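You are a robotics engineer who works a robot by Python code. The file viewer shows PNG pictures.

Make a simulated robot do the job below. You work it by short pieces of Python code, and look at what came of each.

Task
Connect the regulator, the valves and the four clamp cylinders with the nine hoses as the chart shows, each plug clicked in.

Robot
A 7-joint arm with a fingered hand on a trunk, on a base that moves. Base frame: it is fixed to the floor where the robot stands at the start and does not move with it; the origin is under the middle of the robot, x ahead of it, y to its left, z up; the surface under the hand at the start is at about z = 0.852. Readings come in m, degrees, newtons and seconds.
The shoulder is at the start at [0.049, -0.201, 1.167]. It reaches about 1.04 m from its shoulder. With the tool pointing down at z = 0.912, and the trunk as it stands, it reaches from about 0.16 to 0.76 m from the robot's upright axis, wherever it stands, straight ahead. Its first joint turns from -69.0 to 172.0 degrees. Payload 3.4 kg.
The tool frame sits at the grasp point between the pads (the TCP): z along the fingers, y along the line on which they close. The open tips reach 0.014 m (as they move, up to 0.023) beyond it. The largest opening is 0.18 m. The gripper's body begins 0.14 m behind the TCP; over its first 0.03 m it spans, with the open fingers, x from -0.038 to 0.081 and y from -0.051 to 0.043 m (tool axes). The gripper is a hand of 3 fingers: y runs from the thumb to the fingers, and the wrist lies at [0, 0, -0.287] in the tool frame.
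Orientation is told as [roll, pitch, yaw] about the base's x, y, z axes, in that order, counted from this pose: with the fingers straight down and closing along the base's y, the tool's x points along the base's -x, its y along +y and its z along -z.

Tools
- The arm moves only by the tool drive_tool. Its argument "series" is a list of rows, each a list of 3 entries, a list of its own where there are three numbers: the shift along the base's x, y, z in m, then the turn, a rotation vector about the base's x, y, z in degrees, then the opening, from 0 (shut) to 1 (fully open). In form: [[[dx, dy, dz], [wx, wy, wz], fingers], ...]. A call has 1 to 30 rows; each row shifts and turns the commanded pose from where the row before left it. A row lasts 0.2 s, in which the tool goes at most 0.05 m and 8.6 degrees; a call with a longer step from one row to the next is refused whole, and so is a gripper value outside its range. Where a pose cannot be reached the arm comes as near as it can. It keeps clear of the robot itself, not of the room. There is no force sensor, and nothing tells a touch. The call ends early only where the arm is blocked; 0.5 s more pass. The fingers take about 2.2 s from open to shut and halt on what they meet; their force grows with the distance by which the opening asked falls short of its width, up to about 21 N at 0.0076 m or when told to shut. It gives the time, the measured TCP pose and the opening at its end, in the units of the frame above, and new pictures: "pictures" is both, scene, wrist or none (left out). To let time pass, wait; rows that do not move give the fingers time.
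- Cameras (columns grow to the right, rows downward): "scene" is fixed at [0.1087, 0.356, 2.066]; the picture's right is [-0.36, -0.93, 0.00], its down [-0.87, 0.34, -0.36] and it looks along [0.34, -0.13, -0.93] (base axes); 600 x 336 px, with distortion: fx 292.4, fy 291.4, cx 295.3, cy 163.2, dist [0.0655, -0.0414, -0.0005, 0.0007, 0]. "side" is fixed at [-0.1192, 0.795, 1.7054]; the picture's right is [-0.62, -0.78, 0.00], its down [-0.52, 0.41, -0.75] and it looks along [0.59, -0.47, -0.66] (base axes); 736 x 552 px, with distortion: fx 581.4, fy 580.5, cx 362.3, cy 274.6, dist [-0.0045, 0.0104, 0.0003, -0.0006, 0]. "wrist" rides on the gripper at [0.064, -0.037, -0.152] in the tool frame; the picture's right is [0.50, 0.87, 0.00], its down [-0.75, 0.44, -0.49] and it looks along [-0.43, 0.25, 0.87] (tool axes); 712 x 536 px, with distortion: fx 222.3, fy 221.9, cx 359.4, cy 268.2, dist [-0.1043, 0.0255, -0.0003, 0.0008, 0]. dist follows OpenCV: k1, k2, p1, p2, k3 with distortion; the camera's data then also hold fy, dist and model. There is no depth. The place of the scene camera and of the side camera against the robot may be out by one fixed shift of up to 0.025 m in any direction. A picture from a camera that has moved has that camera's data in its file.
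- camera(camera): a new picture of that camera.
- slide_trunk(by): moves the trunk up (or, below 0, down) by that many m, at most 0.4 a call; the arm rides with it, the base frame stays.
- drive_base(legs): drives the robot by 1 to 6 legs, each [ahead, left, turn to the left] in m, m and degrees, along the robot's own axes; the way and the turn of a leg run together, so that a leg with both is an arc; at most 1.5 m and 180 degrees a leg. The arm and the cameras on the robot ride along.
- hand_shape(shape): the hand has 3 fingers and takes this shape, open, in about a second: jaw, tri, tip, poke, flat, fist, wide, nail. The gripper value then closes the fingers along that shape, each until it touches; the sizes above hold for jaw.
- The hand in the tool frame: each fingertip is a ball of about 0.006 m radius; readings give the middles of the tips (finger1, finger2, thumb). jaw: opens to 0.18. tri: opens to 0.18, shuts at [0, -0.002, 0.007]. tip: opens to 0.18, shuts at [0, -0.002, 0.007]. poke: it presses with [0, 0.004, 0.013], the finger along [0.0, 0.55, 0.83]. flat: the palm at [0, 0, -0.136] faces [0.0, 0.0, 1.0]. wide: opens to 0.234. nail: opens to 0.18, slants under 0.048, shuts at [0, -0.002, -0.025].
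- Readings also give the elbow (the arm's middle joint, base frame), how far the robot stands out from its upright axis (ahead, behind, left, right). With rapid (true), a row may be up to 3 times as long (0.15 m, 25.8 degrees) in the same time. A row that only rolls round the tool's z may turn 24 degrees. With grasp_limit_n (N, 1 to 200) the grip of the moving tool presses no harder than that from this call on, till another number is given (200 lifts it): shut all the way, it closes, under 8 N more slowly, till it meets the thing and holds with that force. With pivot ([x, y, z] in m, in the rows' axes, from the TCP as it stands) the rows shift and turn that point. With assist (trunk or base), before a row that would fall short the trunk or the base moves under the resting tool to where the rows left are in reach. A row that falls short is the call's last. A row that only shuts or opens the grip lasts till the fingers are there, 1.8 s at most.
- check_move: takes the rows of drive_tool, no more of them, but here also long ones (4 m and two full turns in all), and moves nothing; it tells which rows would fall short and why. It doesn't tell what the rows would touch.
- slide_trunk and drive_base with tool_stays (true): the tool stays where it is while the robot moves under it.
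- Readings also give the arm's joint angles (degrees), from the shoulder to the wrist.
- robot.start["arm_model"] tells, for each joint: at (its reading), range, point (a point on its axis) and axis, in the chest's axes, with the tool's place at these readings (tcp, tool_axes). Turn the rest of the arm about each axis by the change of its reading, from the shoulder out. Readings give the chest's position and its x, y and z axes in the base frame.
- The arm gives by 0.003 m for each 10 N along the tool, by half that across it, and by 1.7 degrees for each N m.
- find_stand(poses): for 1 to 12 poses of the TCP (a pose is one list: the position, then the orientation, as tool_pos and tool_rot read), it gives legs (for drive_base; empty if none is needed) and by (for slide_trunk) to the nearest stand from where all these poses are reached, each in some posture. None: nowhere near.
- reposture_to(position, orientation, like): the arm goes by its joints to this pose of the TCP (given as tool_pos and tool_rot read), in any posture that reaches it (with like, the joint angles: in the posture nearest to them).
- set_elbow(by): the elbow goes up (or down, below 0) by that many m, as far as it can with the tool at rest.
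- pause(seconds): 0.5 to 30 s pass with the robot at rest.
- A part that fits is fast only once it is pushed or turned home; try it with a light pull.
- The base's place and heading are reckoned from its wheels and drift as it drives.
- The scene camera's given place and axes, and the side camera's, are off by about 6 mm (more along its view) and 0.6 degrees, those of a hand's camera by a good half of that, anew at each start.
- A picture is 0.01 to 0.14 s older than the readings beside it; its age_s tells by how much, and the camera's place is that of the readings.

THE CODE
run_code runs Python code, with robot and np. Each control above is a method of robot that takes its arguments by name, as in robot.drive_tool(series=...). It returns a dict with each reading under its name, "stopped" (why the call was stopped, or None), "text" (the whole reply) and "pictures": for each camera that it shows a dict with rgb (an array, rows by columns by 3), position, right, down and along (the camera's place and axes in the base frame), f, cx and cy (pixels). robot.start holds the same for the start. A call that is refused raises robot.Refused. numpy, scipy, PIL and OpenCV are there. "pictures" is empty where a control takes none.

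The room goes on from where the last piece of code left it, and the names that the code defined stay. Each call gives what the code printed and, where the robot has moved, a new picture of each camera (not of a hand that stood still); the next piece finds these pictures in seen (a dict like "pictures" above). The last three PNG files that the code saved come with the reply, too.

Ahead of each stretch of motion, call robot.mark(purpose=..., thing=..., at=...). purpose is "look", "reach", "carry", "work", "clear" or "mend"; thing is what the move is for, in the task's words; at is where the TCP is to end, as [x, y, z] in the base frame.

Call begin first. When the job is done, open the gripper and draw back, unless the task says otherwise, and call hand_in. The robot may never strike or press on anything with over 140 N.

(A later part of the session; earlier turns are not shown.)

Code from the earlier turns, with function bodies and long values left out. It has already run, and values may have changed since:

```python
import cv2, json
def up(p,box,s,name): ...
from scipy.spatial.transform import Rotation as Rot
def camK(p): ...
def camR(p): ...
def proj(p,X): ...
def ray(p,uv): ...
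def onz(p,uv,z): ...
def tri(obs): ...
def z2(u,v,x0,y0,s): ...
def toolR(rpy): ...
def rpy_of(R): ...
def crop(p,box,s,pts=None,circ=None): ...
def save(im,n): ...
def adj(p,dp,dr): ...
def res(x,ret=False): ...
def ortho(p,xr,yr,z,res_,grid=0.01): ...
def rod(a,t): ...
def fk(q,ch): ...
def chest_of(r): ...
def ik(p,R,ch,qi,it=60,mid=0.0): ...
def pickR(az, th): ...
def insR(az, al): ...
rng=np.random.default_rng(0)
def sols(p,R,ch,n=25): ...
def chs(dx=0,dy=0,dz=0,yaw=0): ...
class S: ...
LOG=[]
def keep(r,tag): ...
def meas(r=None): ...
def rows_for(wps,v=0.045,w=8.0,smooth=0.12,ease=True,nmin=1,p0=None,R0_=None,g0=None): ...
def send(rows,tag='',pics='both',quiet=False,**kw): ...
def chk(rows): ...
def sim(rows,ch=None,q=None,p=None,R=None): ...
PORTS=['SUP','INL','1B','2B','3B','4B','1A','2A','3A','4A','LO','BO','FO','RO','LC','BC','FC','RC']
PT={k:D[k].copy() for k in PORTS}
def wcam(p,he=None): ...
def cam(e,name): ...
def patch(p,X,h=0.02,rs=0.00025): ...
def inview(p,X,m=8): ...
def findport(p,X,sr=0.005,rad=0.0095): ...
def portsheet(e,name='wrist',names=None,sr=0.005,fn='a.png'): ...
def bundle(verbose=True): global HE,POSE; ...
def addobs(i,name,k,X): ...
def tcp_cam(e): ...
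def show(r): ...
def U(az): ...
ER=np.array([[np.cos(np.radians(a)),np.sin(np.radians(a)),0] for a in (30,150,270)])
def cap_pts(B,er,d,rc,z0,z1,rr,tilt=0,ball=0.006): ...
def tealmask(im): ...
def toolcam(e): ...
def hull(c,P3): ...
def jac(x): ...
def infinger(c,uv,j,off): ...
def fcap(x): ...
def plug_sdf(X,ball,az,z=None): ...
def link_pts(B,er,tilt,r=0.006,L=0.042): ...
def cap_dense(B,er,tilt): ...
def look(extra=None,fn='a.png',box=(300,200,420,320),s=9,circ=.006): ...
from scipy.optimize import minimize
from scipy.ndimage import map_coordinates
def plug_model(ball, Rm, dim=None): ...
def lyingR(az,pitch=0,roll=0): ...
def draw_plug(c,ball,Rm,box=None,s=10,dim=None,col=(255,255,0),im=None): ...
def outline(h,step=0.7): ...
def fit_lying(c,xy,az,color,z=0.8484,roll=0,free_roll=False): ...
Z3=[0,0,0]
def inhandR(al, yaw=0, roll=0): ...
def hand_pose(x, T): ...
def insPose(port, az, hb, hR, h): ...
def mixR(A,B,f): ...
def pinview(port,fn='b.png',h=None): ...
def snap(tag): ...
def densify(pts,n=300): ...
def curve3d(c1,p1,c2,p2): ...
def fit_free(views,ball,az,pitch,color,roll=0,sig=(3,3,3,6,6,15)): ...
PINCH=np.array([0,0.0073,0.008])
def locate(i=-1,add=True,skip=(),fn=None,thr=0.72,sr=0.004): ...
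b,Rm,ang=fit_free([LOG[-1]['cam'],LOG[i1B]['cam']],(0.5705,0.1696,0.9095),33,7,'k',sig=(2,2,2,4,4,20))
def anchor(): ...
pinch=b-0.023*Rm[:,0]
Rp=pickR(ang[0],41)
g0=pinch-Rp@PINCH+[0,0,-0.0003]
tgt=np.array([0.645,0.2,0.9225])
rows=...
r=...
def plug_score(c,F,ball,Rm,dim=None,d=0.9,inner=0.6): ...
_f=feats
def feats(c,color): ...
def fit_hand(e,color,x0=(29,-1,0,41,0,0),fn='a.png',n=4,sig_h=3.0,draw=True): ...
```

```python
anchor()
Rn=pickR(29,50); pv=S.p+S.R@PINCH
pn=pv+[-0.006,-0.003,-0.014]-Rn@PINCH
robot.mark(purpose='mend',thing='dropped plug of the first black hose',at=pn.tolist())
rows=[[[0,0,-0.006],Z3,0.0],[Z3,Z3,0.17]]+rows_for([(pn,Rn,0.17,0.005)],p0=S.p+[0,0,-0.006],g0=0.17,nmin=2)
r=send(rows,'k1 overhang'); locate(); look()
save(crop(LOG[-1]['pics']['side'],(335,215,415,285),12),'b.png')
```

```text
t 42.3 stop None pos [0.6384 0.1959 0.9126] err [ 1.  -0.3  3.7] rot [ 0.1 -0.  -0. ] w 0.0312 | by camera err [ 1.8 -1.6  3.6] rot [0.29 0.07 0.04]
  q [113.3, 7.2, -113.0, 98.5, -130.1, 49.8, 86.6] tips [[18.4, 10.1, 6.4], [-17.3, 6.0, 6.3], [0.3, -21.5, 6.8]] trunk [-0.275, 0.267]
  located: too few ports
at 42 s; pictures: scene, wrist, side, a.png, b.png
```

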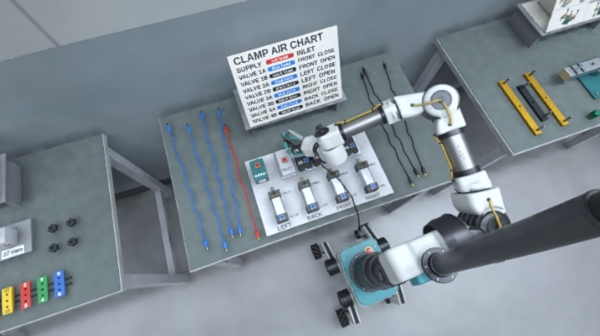

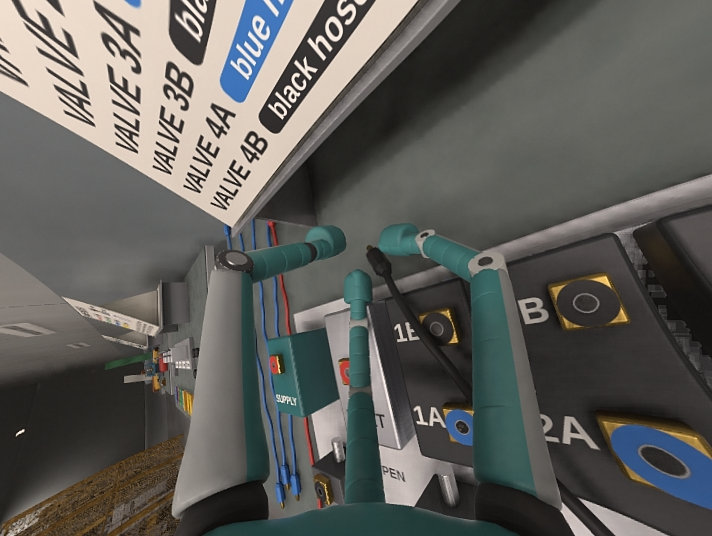

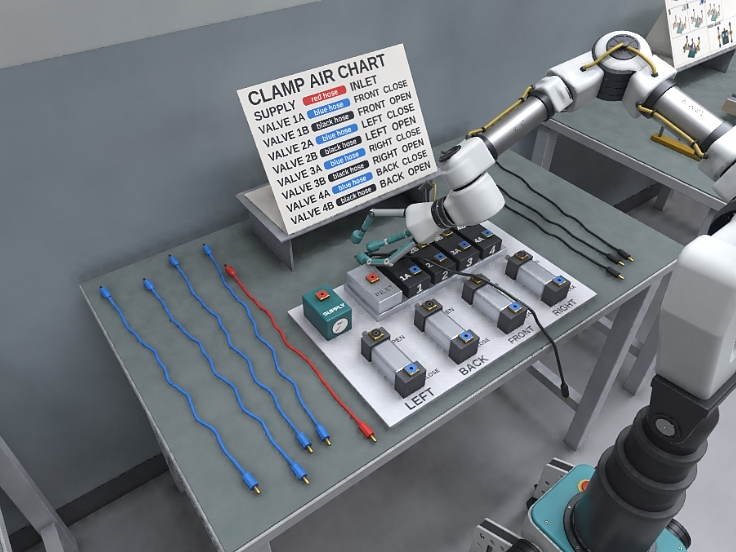

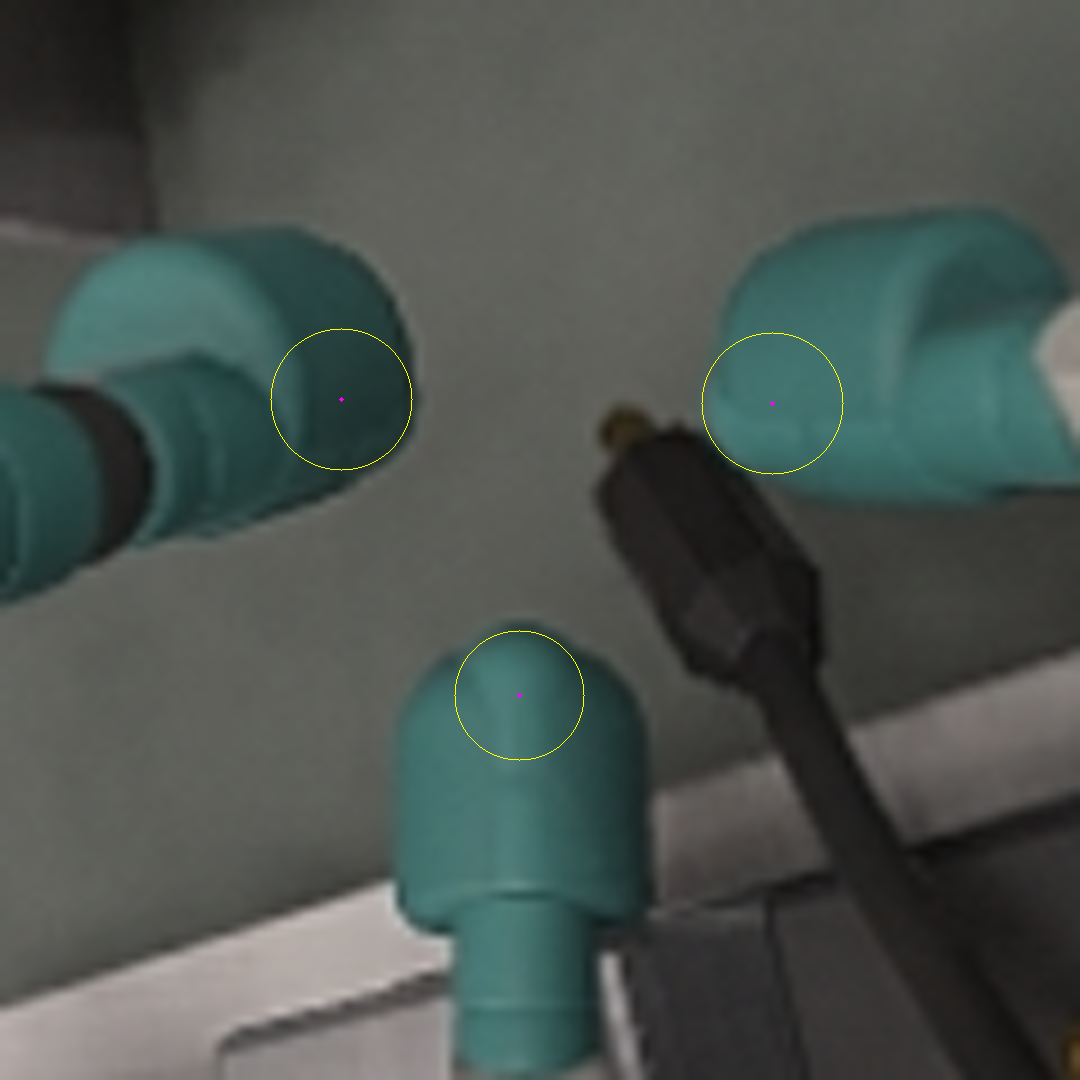

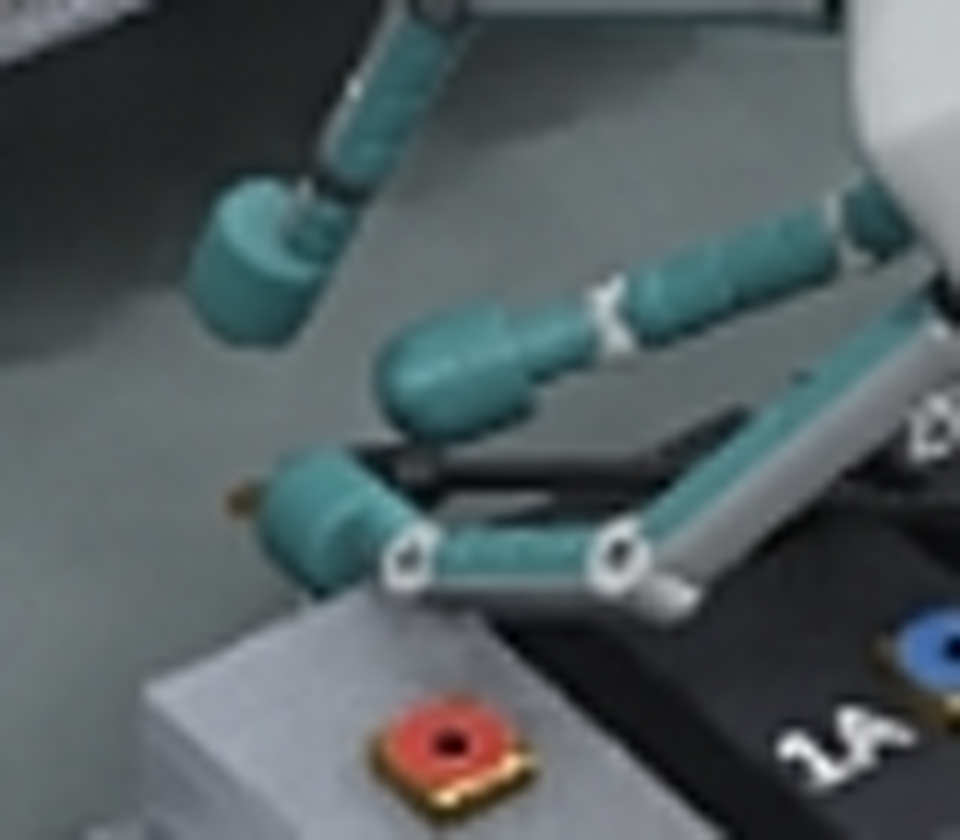

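```python
e=LOG[-1]; cw=cam(e,'wrist'); cs=cam(e,'side')
A,ra=tri([(cw,z2(625,430,300,200,9)),(cs,z2(243,498,335,215,12))]); B,rb=tri([(cw,z2(775,655,300,200,9)),(cs,z2(440,472,335,215,12))])
d=A-B; print(A,ra,B,rb,np.linalg.norm(d)); az=np.degrees(np.arctan2(d[1],d[0])); pit=np.degrees(np.arcsin(-d[2]/np.linalg.norm(d))); print(az,pit)
b,Rm,ang=fit_free([cw],A,az,pit,'k',sig=(1,1,1,4,4,20)); print(b,ang)
save(np.hstack([draw_plug(cw,b,Rm,s=9),draw_plug(cs,b,Rm,s=9)]),'a.png')
save(ortho(cam(LOG[1],'side'),(0.28,0.66),(-0.16,0.42),0.904,0.0004,0.02),'b.png')
print(look(fn='c.png'))
```

```text
[0.6594 0.2078 0.8805] [array([-0., -0.]), array([0., 0.])] [0.6277 0.1872 0.8967] [array([-0.3, -0.2]), array([0.1, 0.1])] 0.04112403776946267
33.006008267118375 23.224345427753295
[0.6591 0.2081 0.8806] [33.6093 22.8339  3.2862]
[[0.6468 0.1778 0.9005]
 [0.6317 0.2102 0.9039]
 [0.6561 0.2035 0.9246]]
at 42 s; pictures: a.png, b.png, c.png
```

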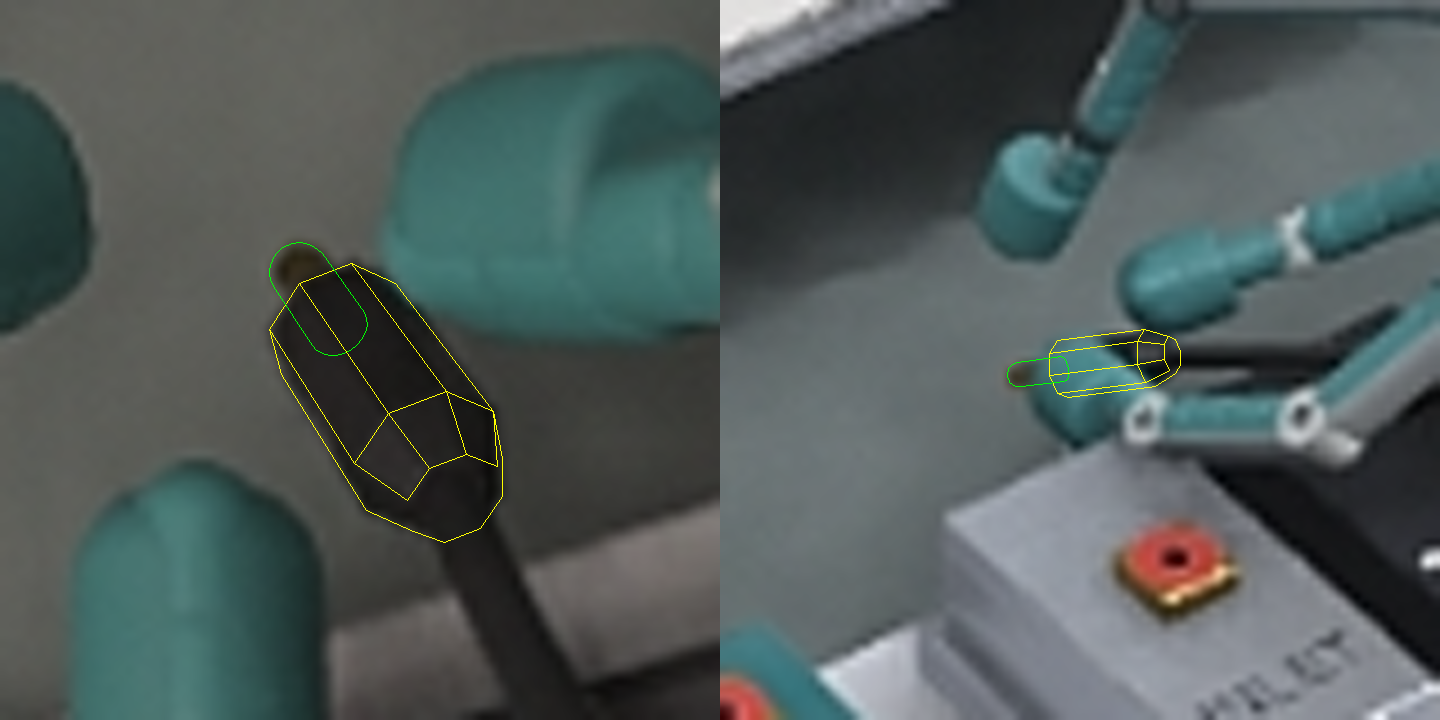

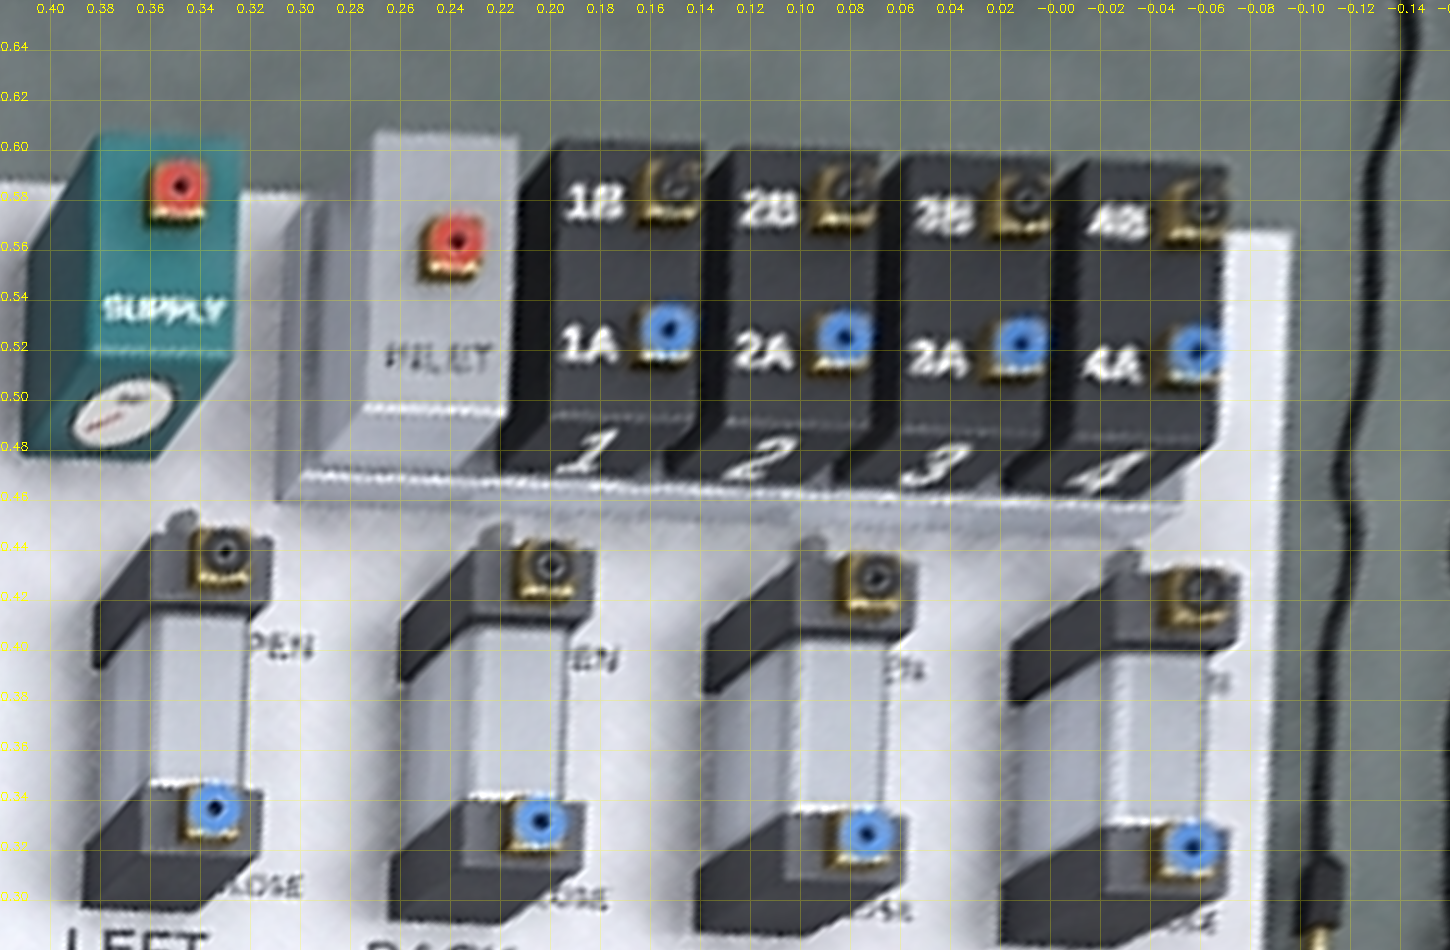

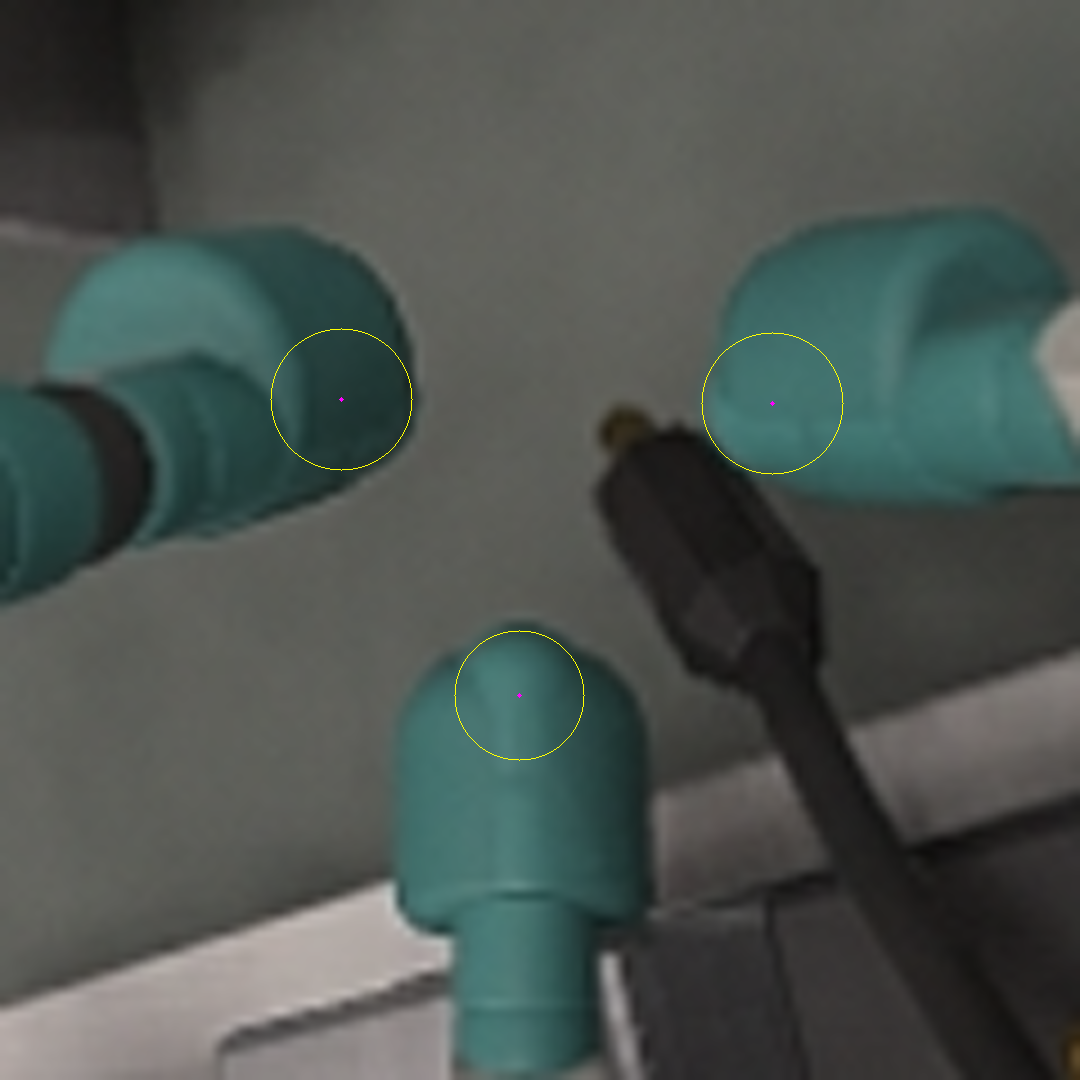

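```python
BY=np.radians(-2.33); BR=Rot.from_euler('z',BY).as_matrix(); BO=np.array([0.523,0.1577,0])
def bx(x0,x1,y0,y1,z0,z1): return (np.array([(x0+x1)/2,(y0+y1)/2,(z0+z1)/2]),np.array([(x1-x0)/2,(y1-y0)/2,(z1-z0)/2]))
toB=lambda X:(np.array(X)-BO)@BR
BOX={'table':bx(-0.265,0.44,-0.62,0.57,0.79,0.841),'board':bx(-0.238,0.10,-0.309,0.249,0.84,0.851),'inlet':bx(-0.029,0.081,0.055,0.115,0.85,0.9045),'supply':bx(-0.02,0.066,0.17,0.232,0.85,0.912),
 'shelf':bx(0.195,0.405,-0.257,0.204,0.943,0.955),'legL':bx(0.215,0.39,0.165,0.175,0.84,0.95),'legR':bx(0.215,0.39,-0.228,-0.218,0.84,0.95),'wall':bx(0.50,0.6,-1.5,1.5,0,2)}
for i in range(4): BOX['valve%d'%(i+1)]=bx(-0.03,0.08,-0.018-0.07*i,0.043-0.07*i,0.85,0.9045)
for n in 'LBFR':
    a=toB(PT[n+'C']); o_=toB(PT[n+'O']); BOX['cyl'+n]=bx(a[0]-0.014,o_[0]+0.014,a[1]-0.024,a[1]+0.024,0.85,0.9005)
for k in PORTS: a=toB(PT[k]); BOX['p'+k]=bx(a[0]-.01,a[0]+.01,a[1]-.01,a[1]+.01,0.89,a[2])
def envdist(X,rad,skip=()):
    Y=toB(X); best=(9,'')
    for n,(c_,h_) in BOX.items():
        if n in skip: continue
        d=np.abs(Y-c_)-h_; dd=(np.linalg.norm(np.maximum(d,0),axis=1)+np.minimum(d.max(1),0)-rad)
        if dd.min()<best[0]: best=(dd.min(),n,int(dd.argmin()))
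    # chart: a sloping slab
    a0=toB([0.725,0.124,0.958]); sl=np.array([0.152,0,0.258]); L=np.linalg.norm(sl); sl/=L; nn=np.array([-sl[2],0,sl[0]])
    Q=np.c_[(Y-a0)@sl-L/2,Y[:,1]-a0[1],(Y-a0)@nn+0.01]; d=np.abs(Q)-[L/2,0.21,0.01]; dd=np.linalg.norm(np.maximum(d,0),axis=1)+np.minimum(d.max(1),0)-rad
    if dd.min()<best[0]: best=(dd.min(),'chart',int(dd.argmin()))
    return best
def finger_pts(rho):
    rs=[0.005,0.0211,0.0426,0.0963]
    pip=(np.interp(rho,rs,[0.052,0.0596,0.0698,0.0756]),np.interp(rho,rs,[-0.071,-0.0741,-0.0792,-0.0833])); dip=(np.interp(rho,rs,[0.033,0.0464,0.064,0.0916]),np.interp(rho,rs,[-0.024,-0.0251,-0.0291,-0.0353]))
    ch=np.array([(rho,0.0075),dip,pip,(0.032,-0.14)]); t=np.linspace(0,1,9)[:-1,None]
    q=np.vstack([ch[i]+t*(ch[i+1]-ch[i]) for i in range(3)]); rad=np.repeat([0.006,0.007,0.008],8)
    return np.vstack([q[:,:1]*ER[j]+q[:,1:]*[0,0,1] for j in range(3)]),np.tile(rad,3)
def hand_pts(rho):
    F_,r_=finger_pts(rho)
    ex=np.array([[0,0,-0.165],[0,0,-0.21],[0.068,-0.04,-0.16],[0,0,-0.25],[0,0,-0.29]]); return np.vstack([F_,ex]),np.r_[r_,0.045,0.04,0.024,0.06,0.065]
def clear(p,R,rho,skip=()):
    X,r_=hand_pts(rho); return envdist(X@R.T+p,r_,skip)
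def gripR(u,al,roll):
    # hand axes for a plug along u, at al to the fingers, thumb side rolled from 'up'
    up=np.array([0,0,1.])-u[2]*u; up/=np.linalg.norm(up); top=Rot.from_rotvec(np.radians(roll)*u).apply(up)
    return np.c_[u,np.cross(top,u),top]@inhandR(al).T
u=Rm[:,0]
def chuck(b,u,al,roll,s=0.030,h=-0.0045,rho=0.0135):
    R=gripR(u,al,roll); top=R@inhandR(al)[:,2]; return b-s*u+h*top-R@np.array([0,rho/2,0.008]),R
for al in (30,35,40):
    print(al,[(roll,round(clear(*chuck(b,u,al,roll),0.019)[0]*1e3,1),round(clear(*chuck(b,u,al,roll),0.013)[0]*1e3,1)) for roll in (0,15,30,45,60,75)])
```

```text
30 [(0, np.float64(-2.9), np.float64(-1.0)), (15, np.float64(-3.3), np.float64(-0.1)), (30, np.float64(-3.1), np.float64(-1.5)), (45, np.float64(-12.2), np.float64(-10.6)), (60, np.float64(-21.2), np.float64(-19.6)), (75, np.float64(-23.2), np.float64(-21.7))]
35 [(0, np.float64(-2.6), np.float64(-0.3)), (15, np.float64(-2.9), np.float64(0.5)), (30, np.float64(2.4), np.float64(4.2)), (45, np.float64(-8.0), np.float64(-6.8)), (60, np.float64(-18.7), np.float64(-17.2)), (75, np.float64(-23.6), np.float64(-22.0))]
40 [(0, np.float64(-3.3), np.float64(-1.0)), (15, np.float64(-2.2), np.float64(1.5)), (30, np.float64(4.0), np.float64(7.6)), (45, np.float64(-2.3), np.float64(-0.7)), (60, np.float64(-12.4), np.float64(-10.9)), (75, np.float64(-21.7), np.float64(-19.8))]
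at 42 s; pictures: none, as the robot has not moved
```

```python
def pathclear(rows,skip=(),p=None,R=None):
    p=S.p.copy() if p is None else p; R=S.R.copy() if R is None else R; out=[]
    for d,wv,g in rows:
        p=p+d; R=Rot.from_rotvec(np.radians(wv)).as_matrix()@R; c=clear(p,R,max(0.012,g*0.09+0.006),skip); out.append((c[0],c[1],c[2]))
    k=int(np.argmin([o[0] for o in out])); print('  least clearance %.1f mm'%(out[k][0]*1e3),out[k][1:],'row',k,'of',len(out))
pg,Rg=chuck(b,u,37,30); top=Rg@inhandR(37)[:,2]
rows=rows_for([(S.p+[0,0,0.007],S.R,0.17,0.007),(pg+0.017*top,Rg,0.15,0.01),(pg,Rg,0.15,0.005)],smooth=0.05)
sim(rows); pathclear(rows)
r=send(rows,'k1 around'); locate(); look(b)
e=LOG[-1]; b2,Rm2,ang2=fit_free([e['cam']],b,ang[0],ang[1],'k',sig=(1.5,1.5,1.5,4,4,20)); print(b2,ang2)
p,R=e['tcp']; T=np.array(r['fingertips'])@R.T+p; print('tips in plug axes',(((T-b2)@np.c_[Rm2[:,0],np.cross(top,Rm2[:,0]),top])*1e3).round(1).tolist())
save(np.hstack([draw_plug(e['cam'],b2,Rm2,s=9),draw_plug(cam(e,'side'),b2,Rm2,s=9)]),'b.png')
```

```text
sim n 10 q [ 101.   18. -106.   81.  -81.   39.   47.] worst 0.0001 margin 31 elbow [ 0.42 -0.29  1.2 ]
  least clearance -4.5 mm ('inlet', 28) row 0 of 10
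t 44.8 stop None pos [0.636  0.1884 0.8974] err [-1.5 -1.9 -0.3] rot [ 0.1 -0.3  0.1] w 0.0272 | by camera err [-0.7 -1.   1.6] rot [ 0.07 -0.03  0.2 ]
  q [103.3, 17.6, -107.6, 82.5, -80.3, 38.0, 47.8] tips [[18.4, 10.1, 6.4], [-16.9, 10.4, 6.9], [0.0, -19.9, 6.5]] trunk [-0.275, 0.267]
  located with ['2B', '2A'] res 0.07 tcp-S.p [ 0.1 -0.7 -0.2] rot [ 0.07 -0.07  0.15]
[0.6597 0.2084 0.8806] [32.3437 22.3267 -0.9062]
tips in plug axes [[-34.0, -19.7, -6.4], [-34.3, 15.6, -7.0], [-15.7, -1.0, 17.5]]
at 45 s; pictures: scene, wrist, side, a.png, b.png
```

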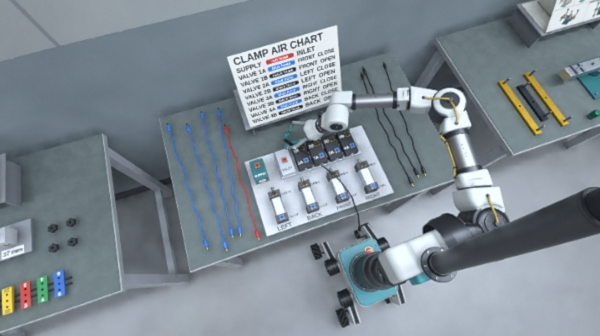

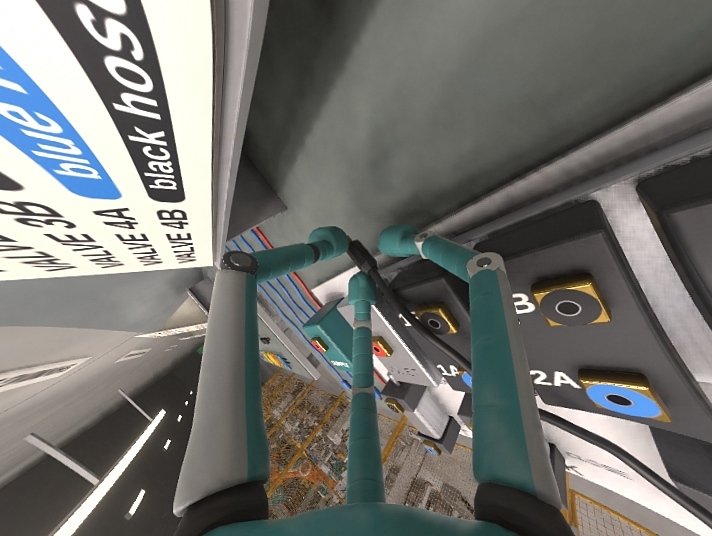

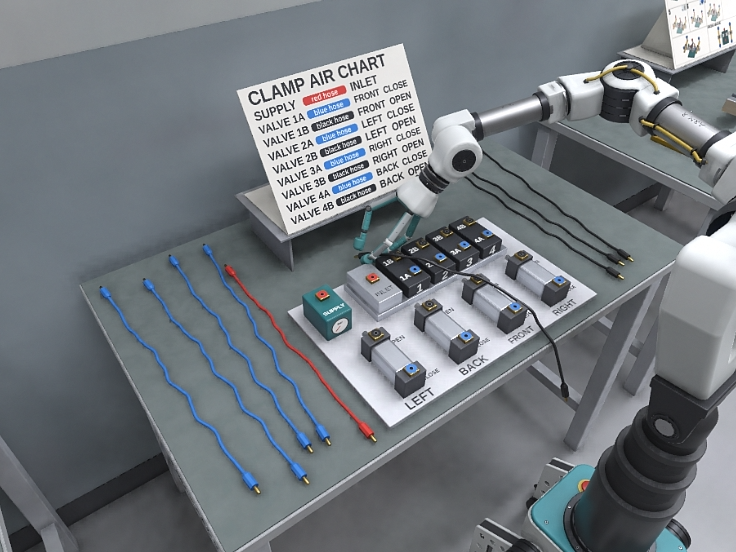

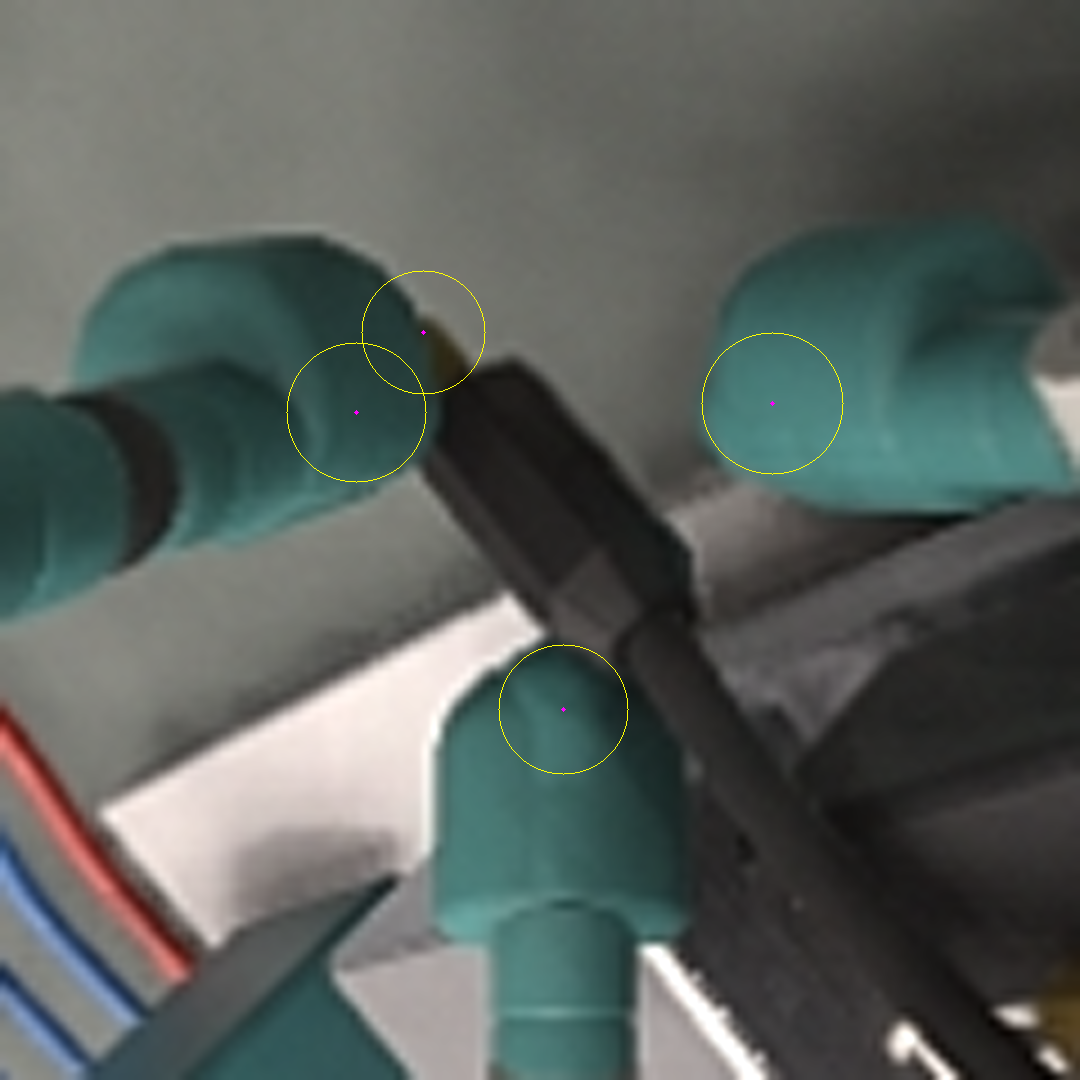

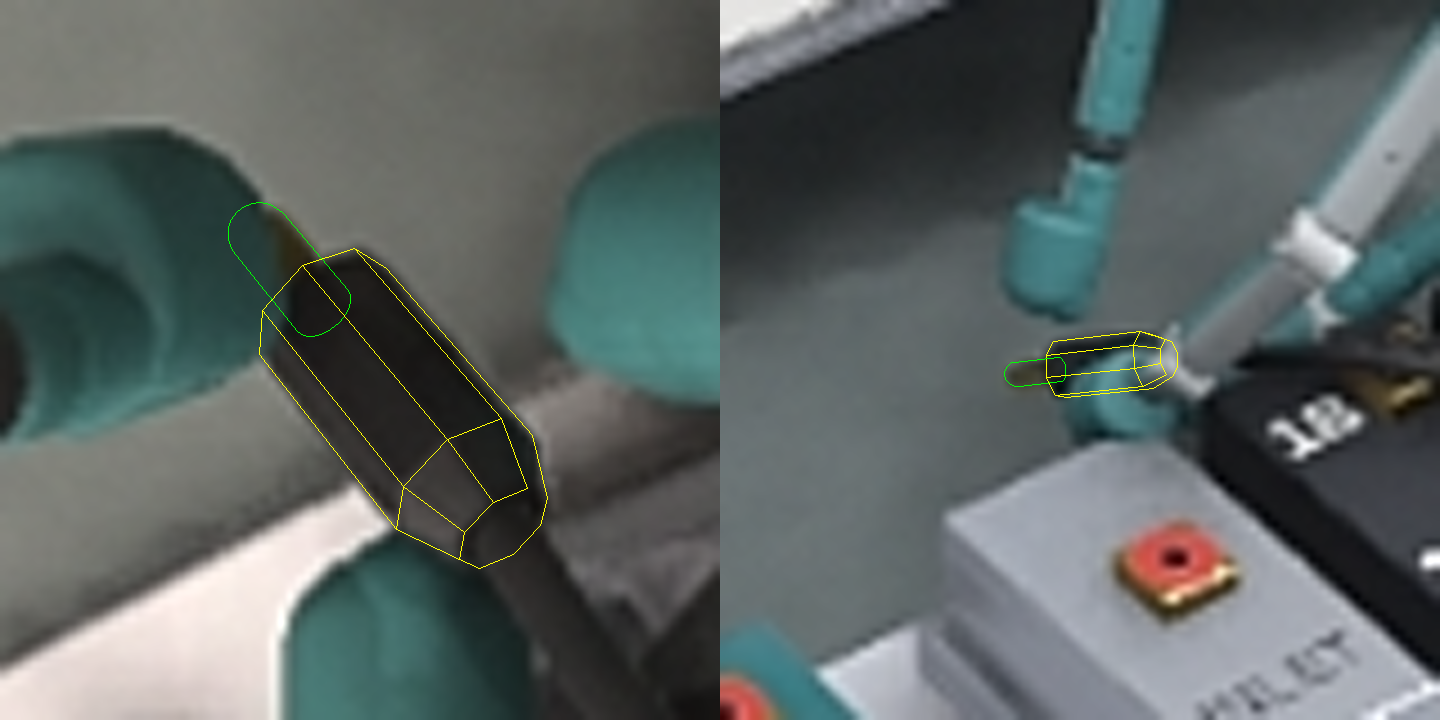

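```python
d=0.0015*Rm2[:,0]+0.0015*np.cross(top,Rm2[:,0])
r=send([[d.tolist(),Z3,0.15],[Z3,Z3,0.15],[Z3,Z3,0.0]],'k1 chuck 6N',grasp_limit_n=6); look(fn='a.png')
r=send([[Z3,Z3,0.0]],'k1 chuck full',grasp_limit_n=200); look(fn='b.png')
hb,hR=fit_hand(LOG[-1],'k',(31,3,0,35,0,20),'c.png',n=6)
```

```text
t 46.3 stop None pos [0.6382 0.1929 0.8971] err [ 0.   0.7 -0.7] rot [ 0.1 -0.3  0.4] w 0.0130 | by camera err [ 0.7 -0.8  1.2] rot [ 0.09 -0.12  0.17]
  q [103.2, 17.2, -107.5, 81.9, -80.2, 38.1, 47.7] tips [[11.6, 6.0, 6.7], [-11.0, 6.6, 7.2], [-0.3, -10.9, 7.5]] trunk [-0.275, 0.267]
t 48.0 stop None pos [0.6383 0.1928 0.8972] err [ 0.1  0.6 -0.6] rot [ 0.1 -0.3  0.4] w 0.0134 | by camera err [ 0.8 -0.8  1.3] rot [ 0.11 -0.14  0.16]
  q [103.2, 17.2, -107.5, 81.9, -80.2, 38.1, 47.7] tips [[9.8, 9.3, 7.3], [-10.2, 4.4, 5.9], [-0.3, -4.7, 4.2]] trunk [-0.275, 0.267]
  fit -2958 [28.   5.9  0.1 36.7 -8.4 30.4] ball [  6.8 -13.6  25.4] tips in plug axes [[-27.5, -10.0, -2.9], [-28.6, 9.7, -8.9], [-23.1, 6.0, 2.9]]
  fit -2935 [28.7  5.3  0.  38.4 -9.4 29.7] ball [  7.1 -14.1  25.6] tips in plug axes [[-28.0, -9.9, -2.3], [-29.4, 9.8, -8.2], [-23.5, 6.0, 3.4]]
at 48 s; pictures: scene, wrist, side, a.png, b.png, c.png
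```

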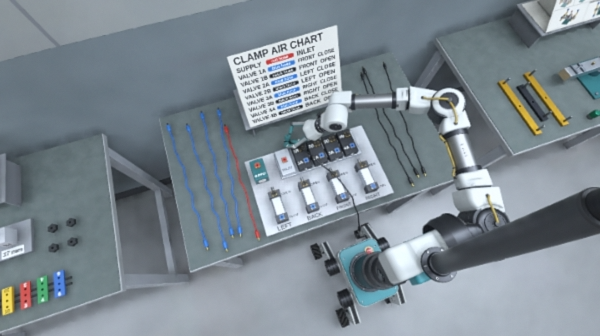

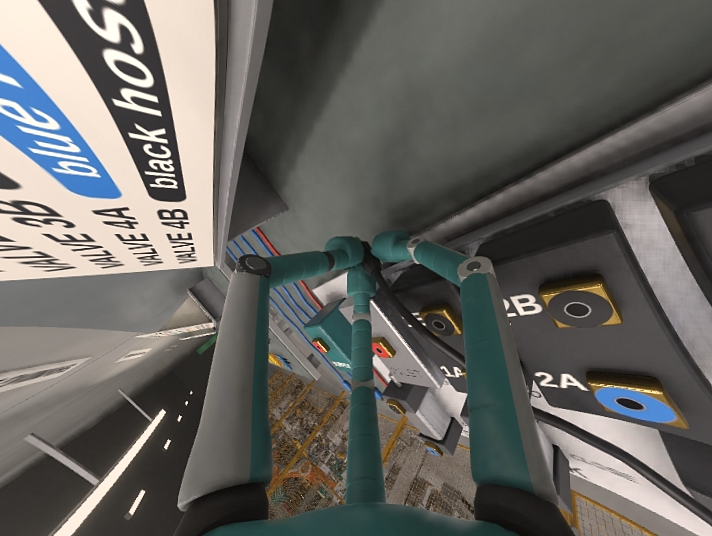

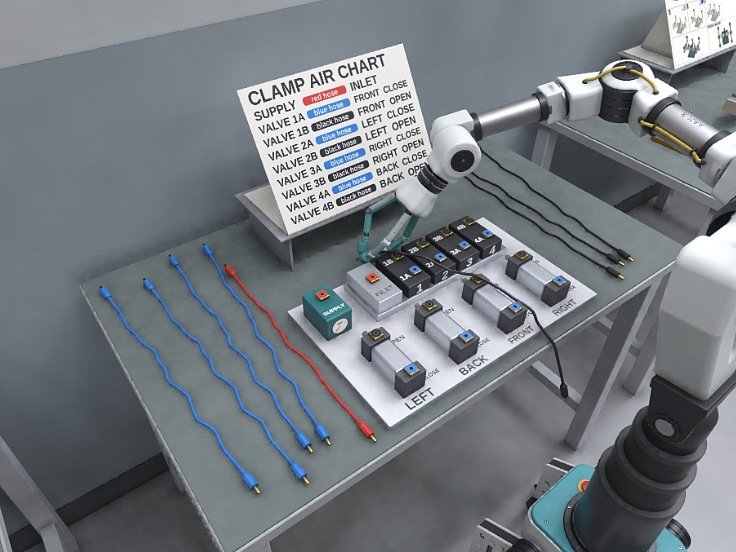

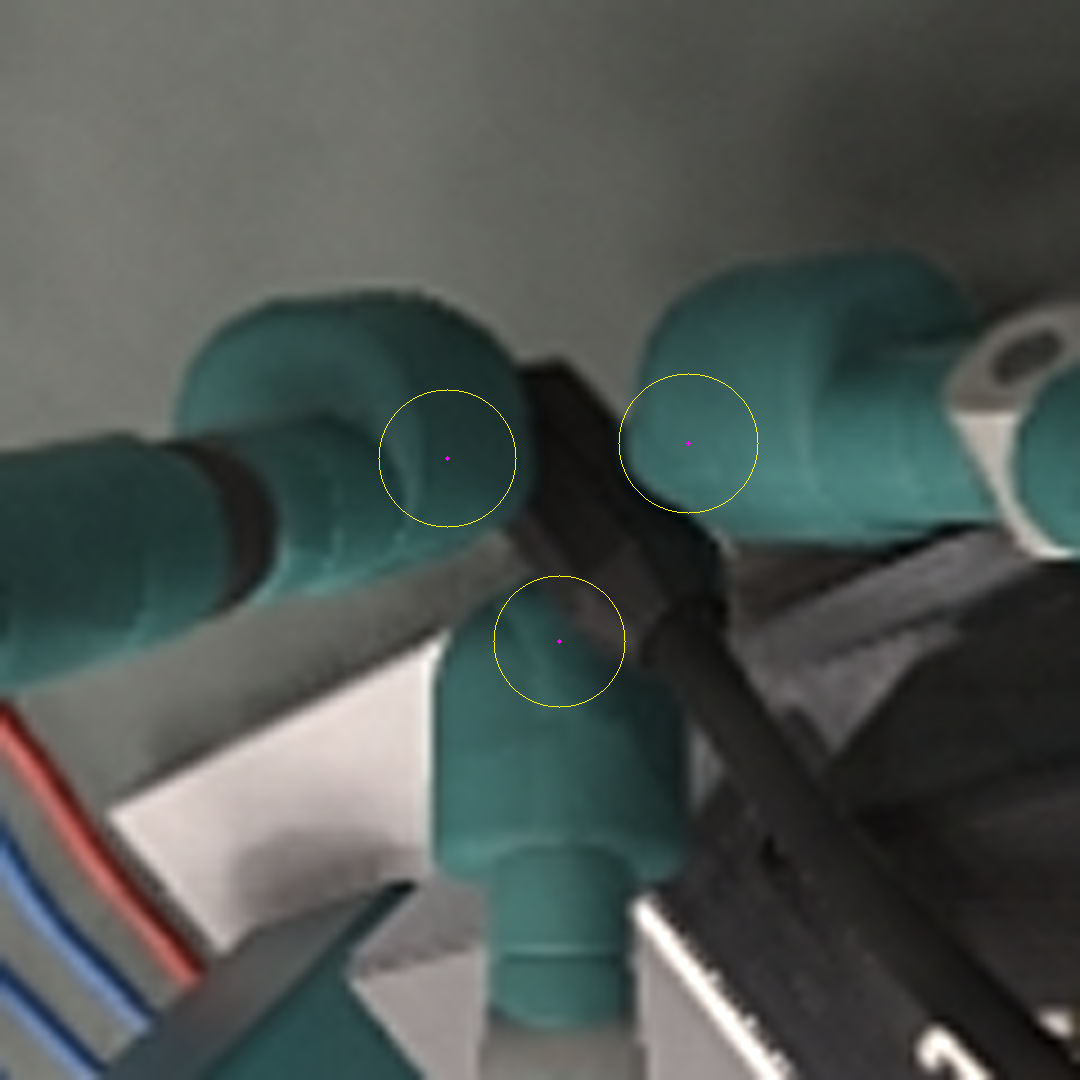

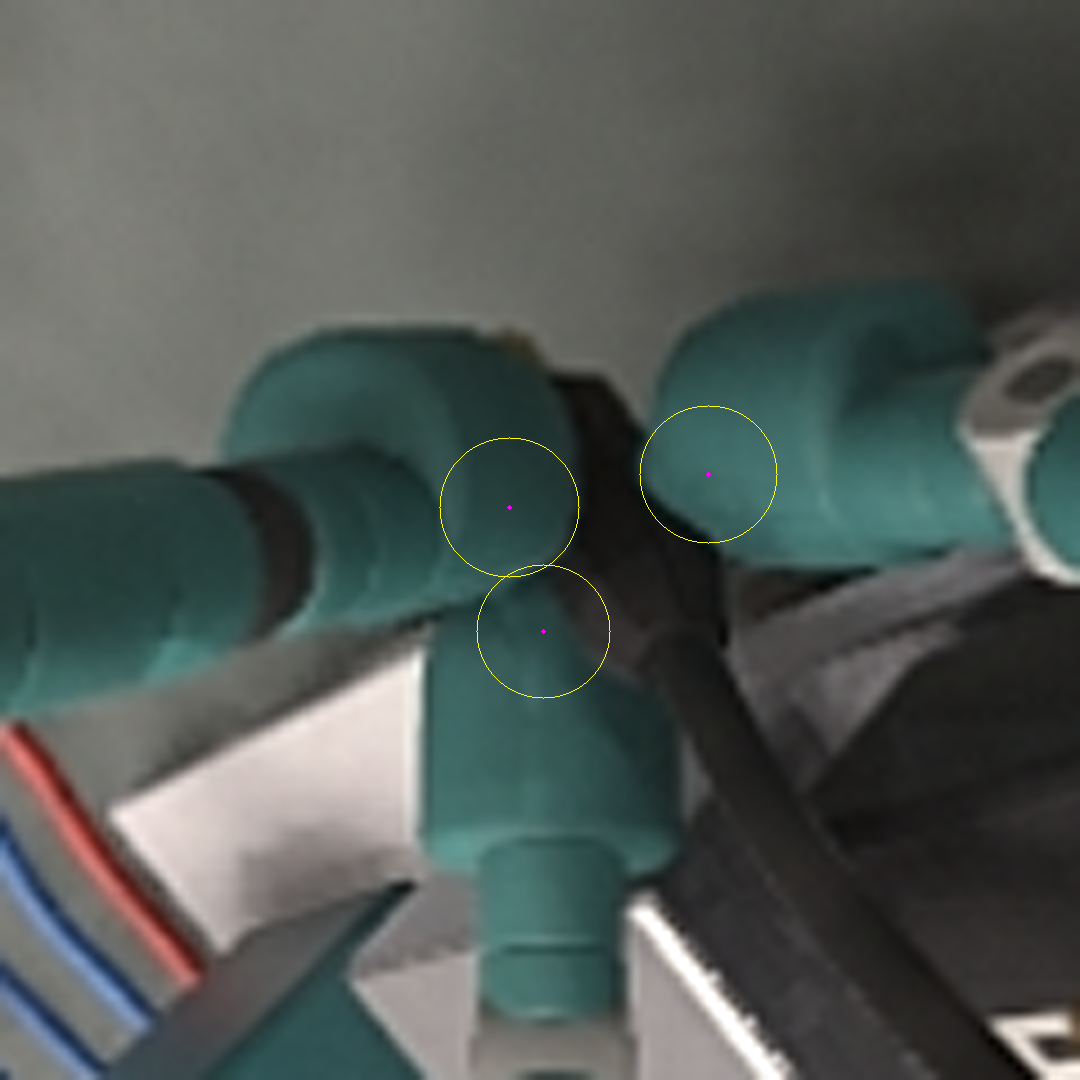

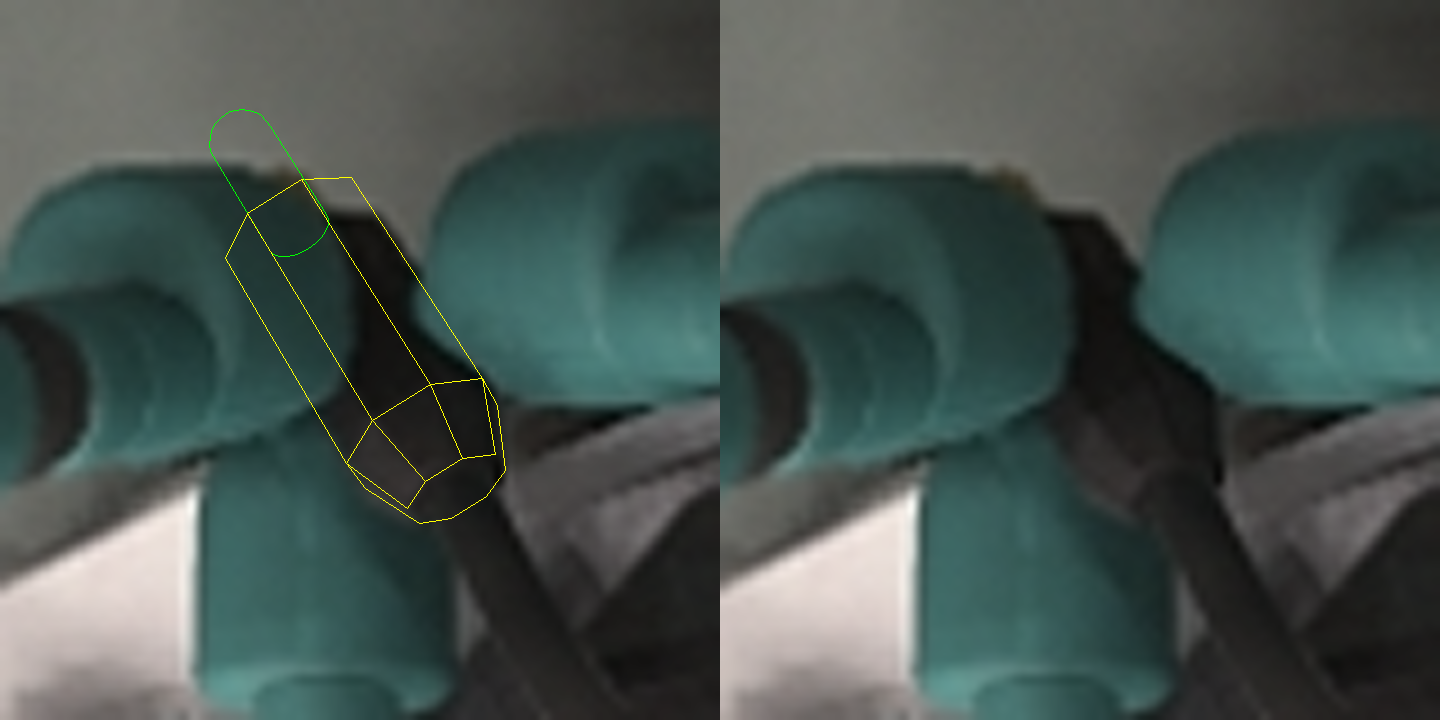

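```python
e=LOG[-1]; locate()
def gam(im,g=0.6): return (255*(im/255.)**g).astype(np.uint8)
save(np.hstack([gam(crop(e['pics']['wrist'],(335,225,395,285),14)),gam(crop(e['pics']['side'],(345,238,385,278),21))]),'a.png')
save(np.hstack([gam(crop(LOG[-2]['pics']['wrist'],(335,225,395,285),14)),gam(crop(LOG[-2]['pics']['side'],(345,238,385,278),21))]),'b.png')
```

```text
located with ['INL', '1B', '2B', '2A'] res 0.14 tcp-S.p [ 0.7 -0.1 -0.2] rot [ 0.13 -0.14  0.15]
at 48 s; pictures: a.png, b.png
```

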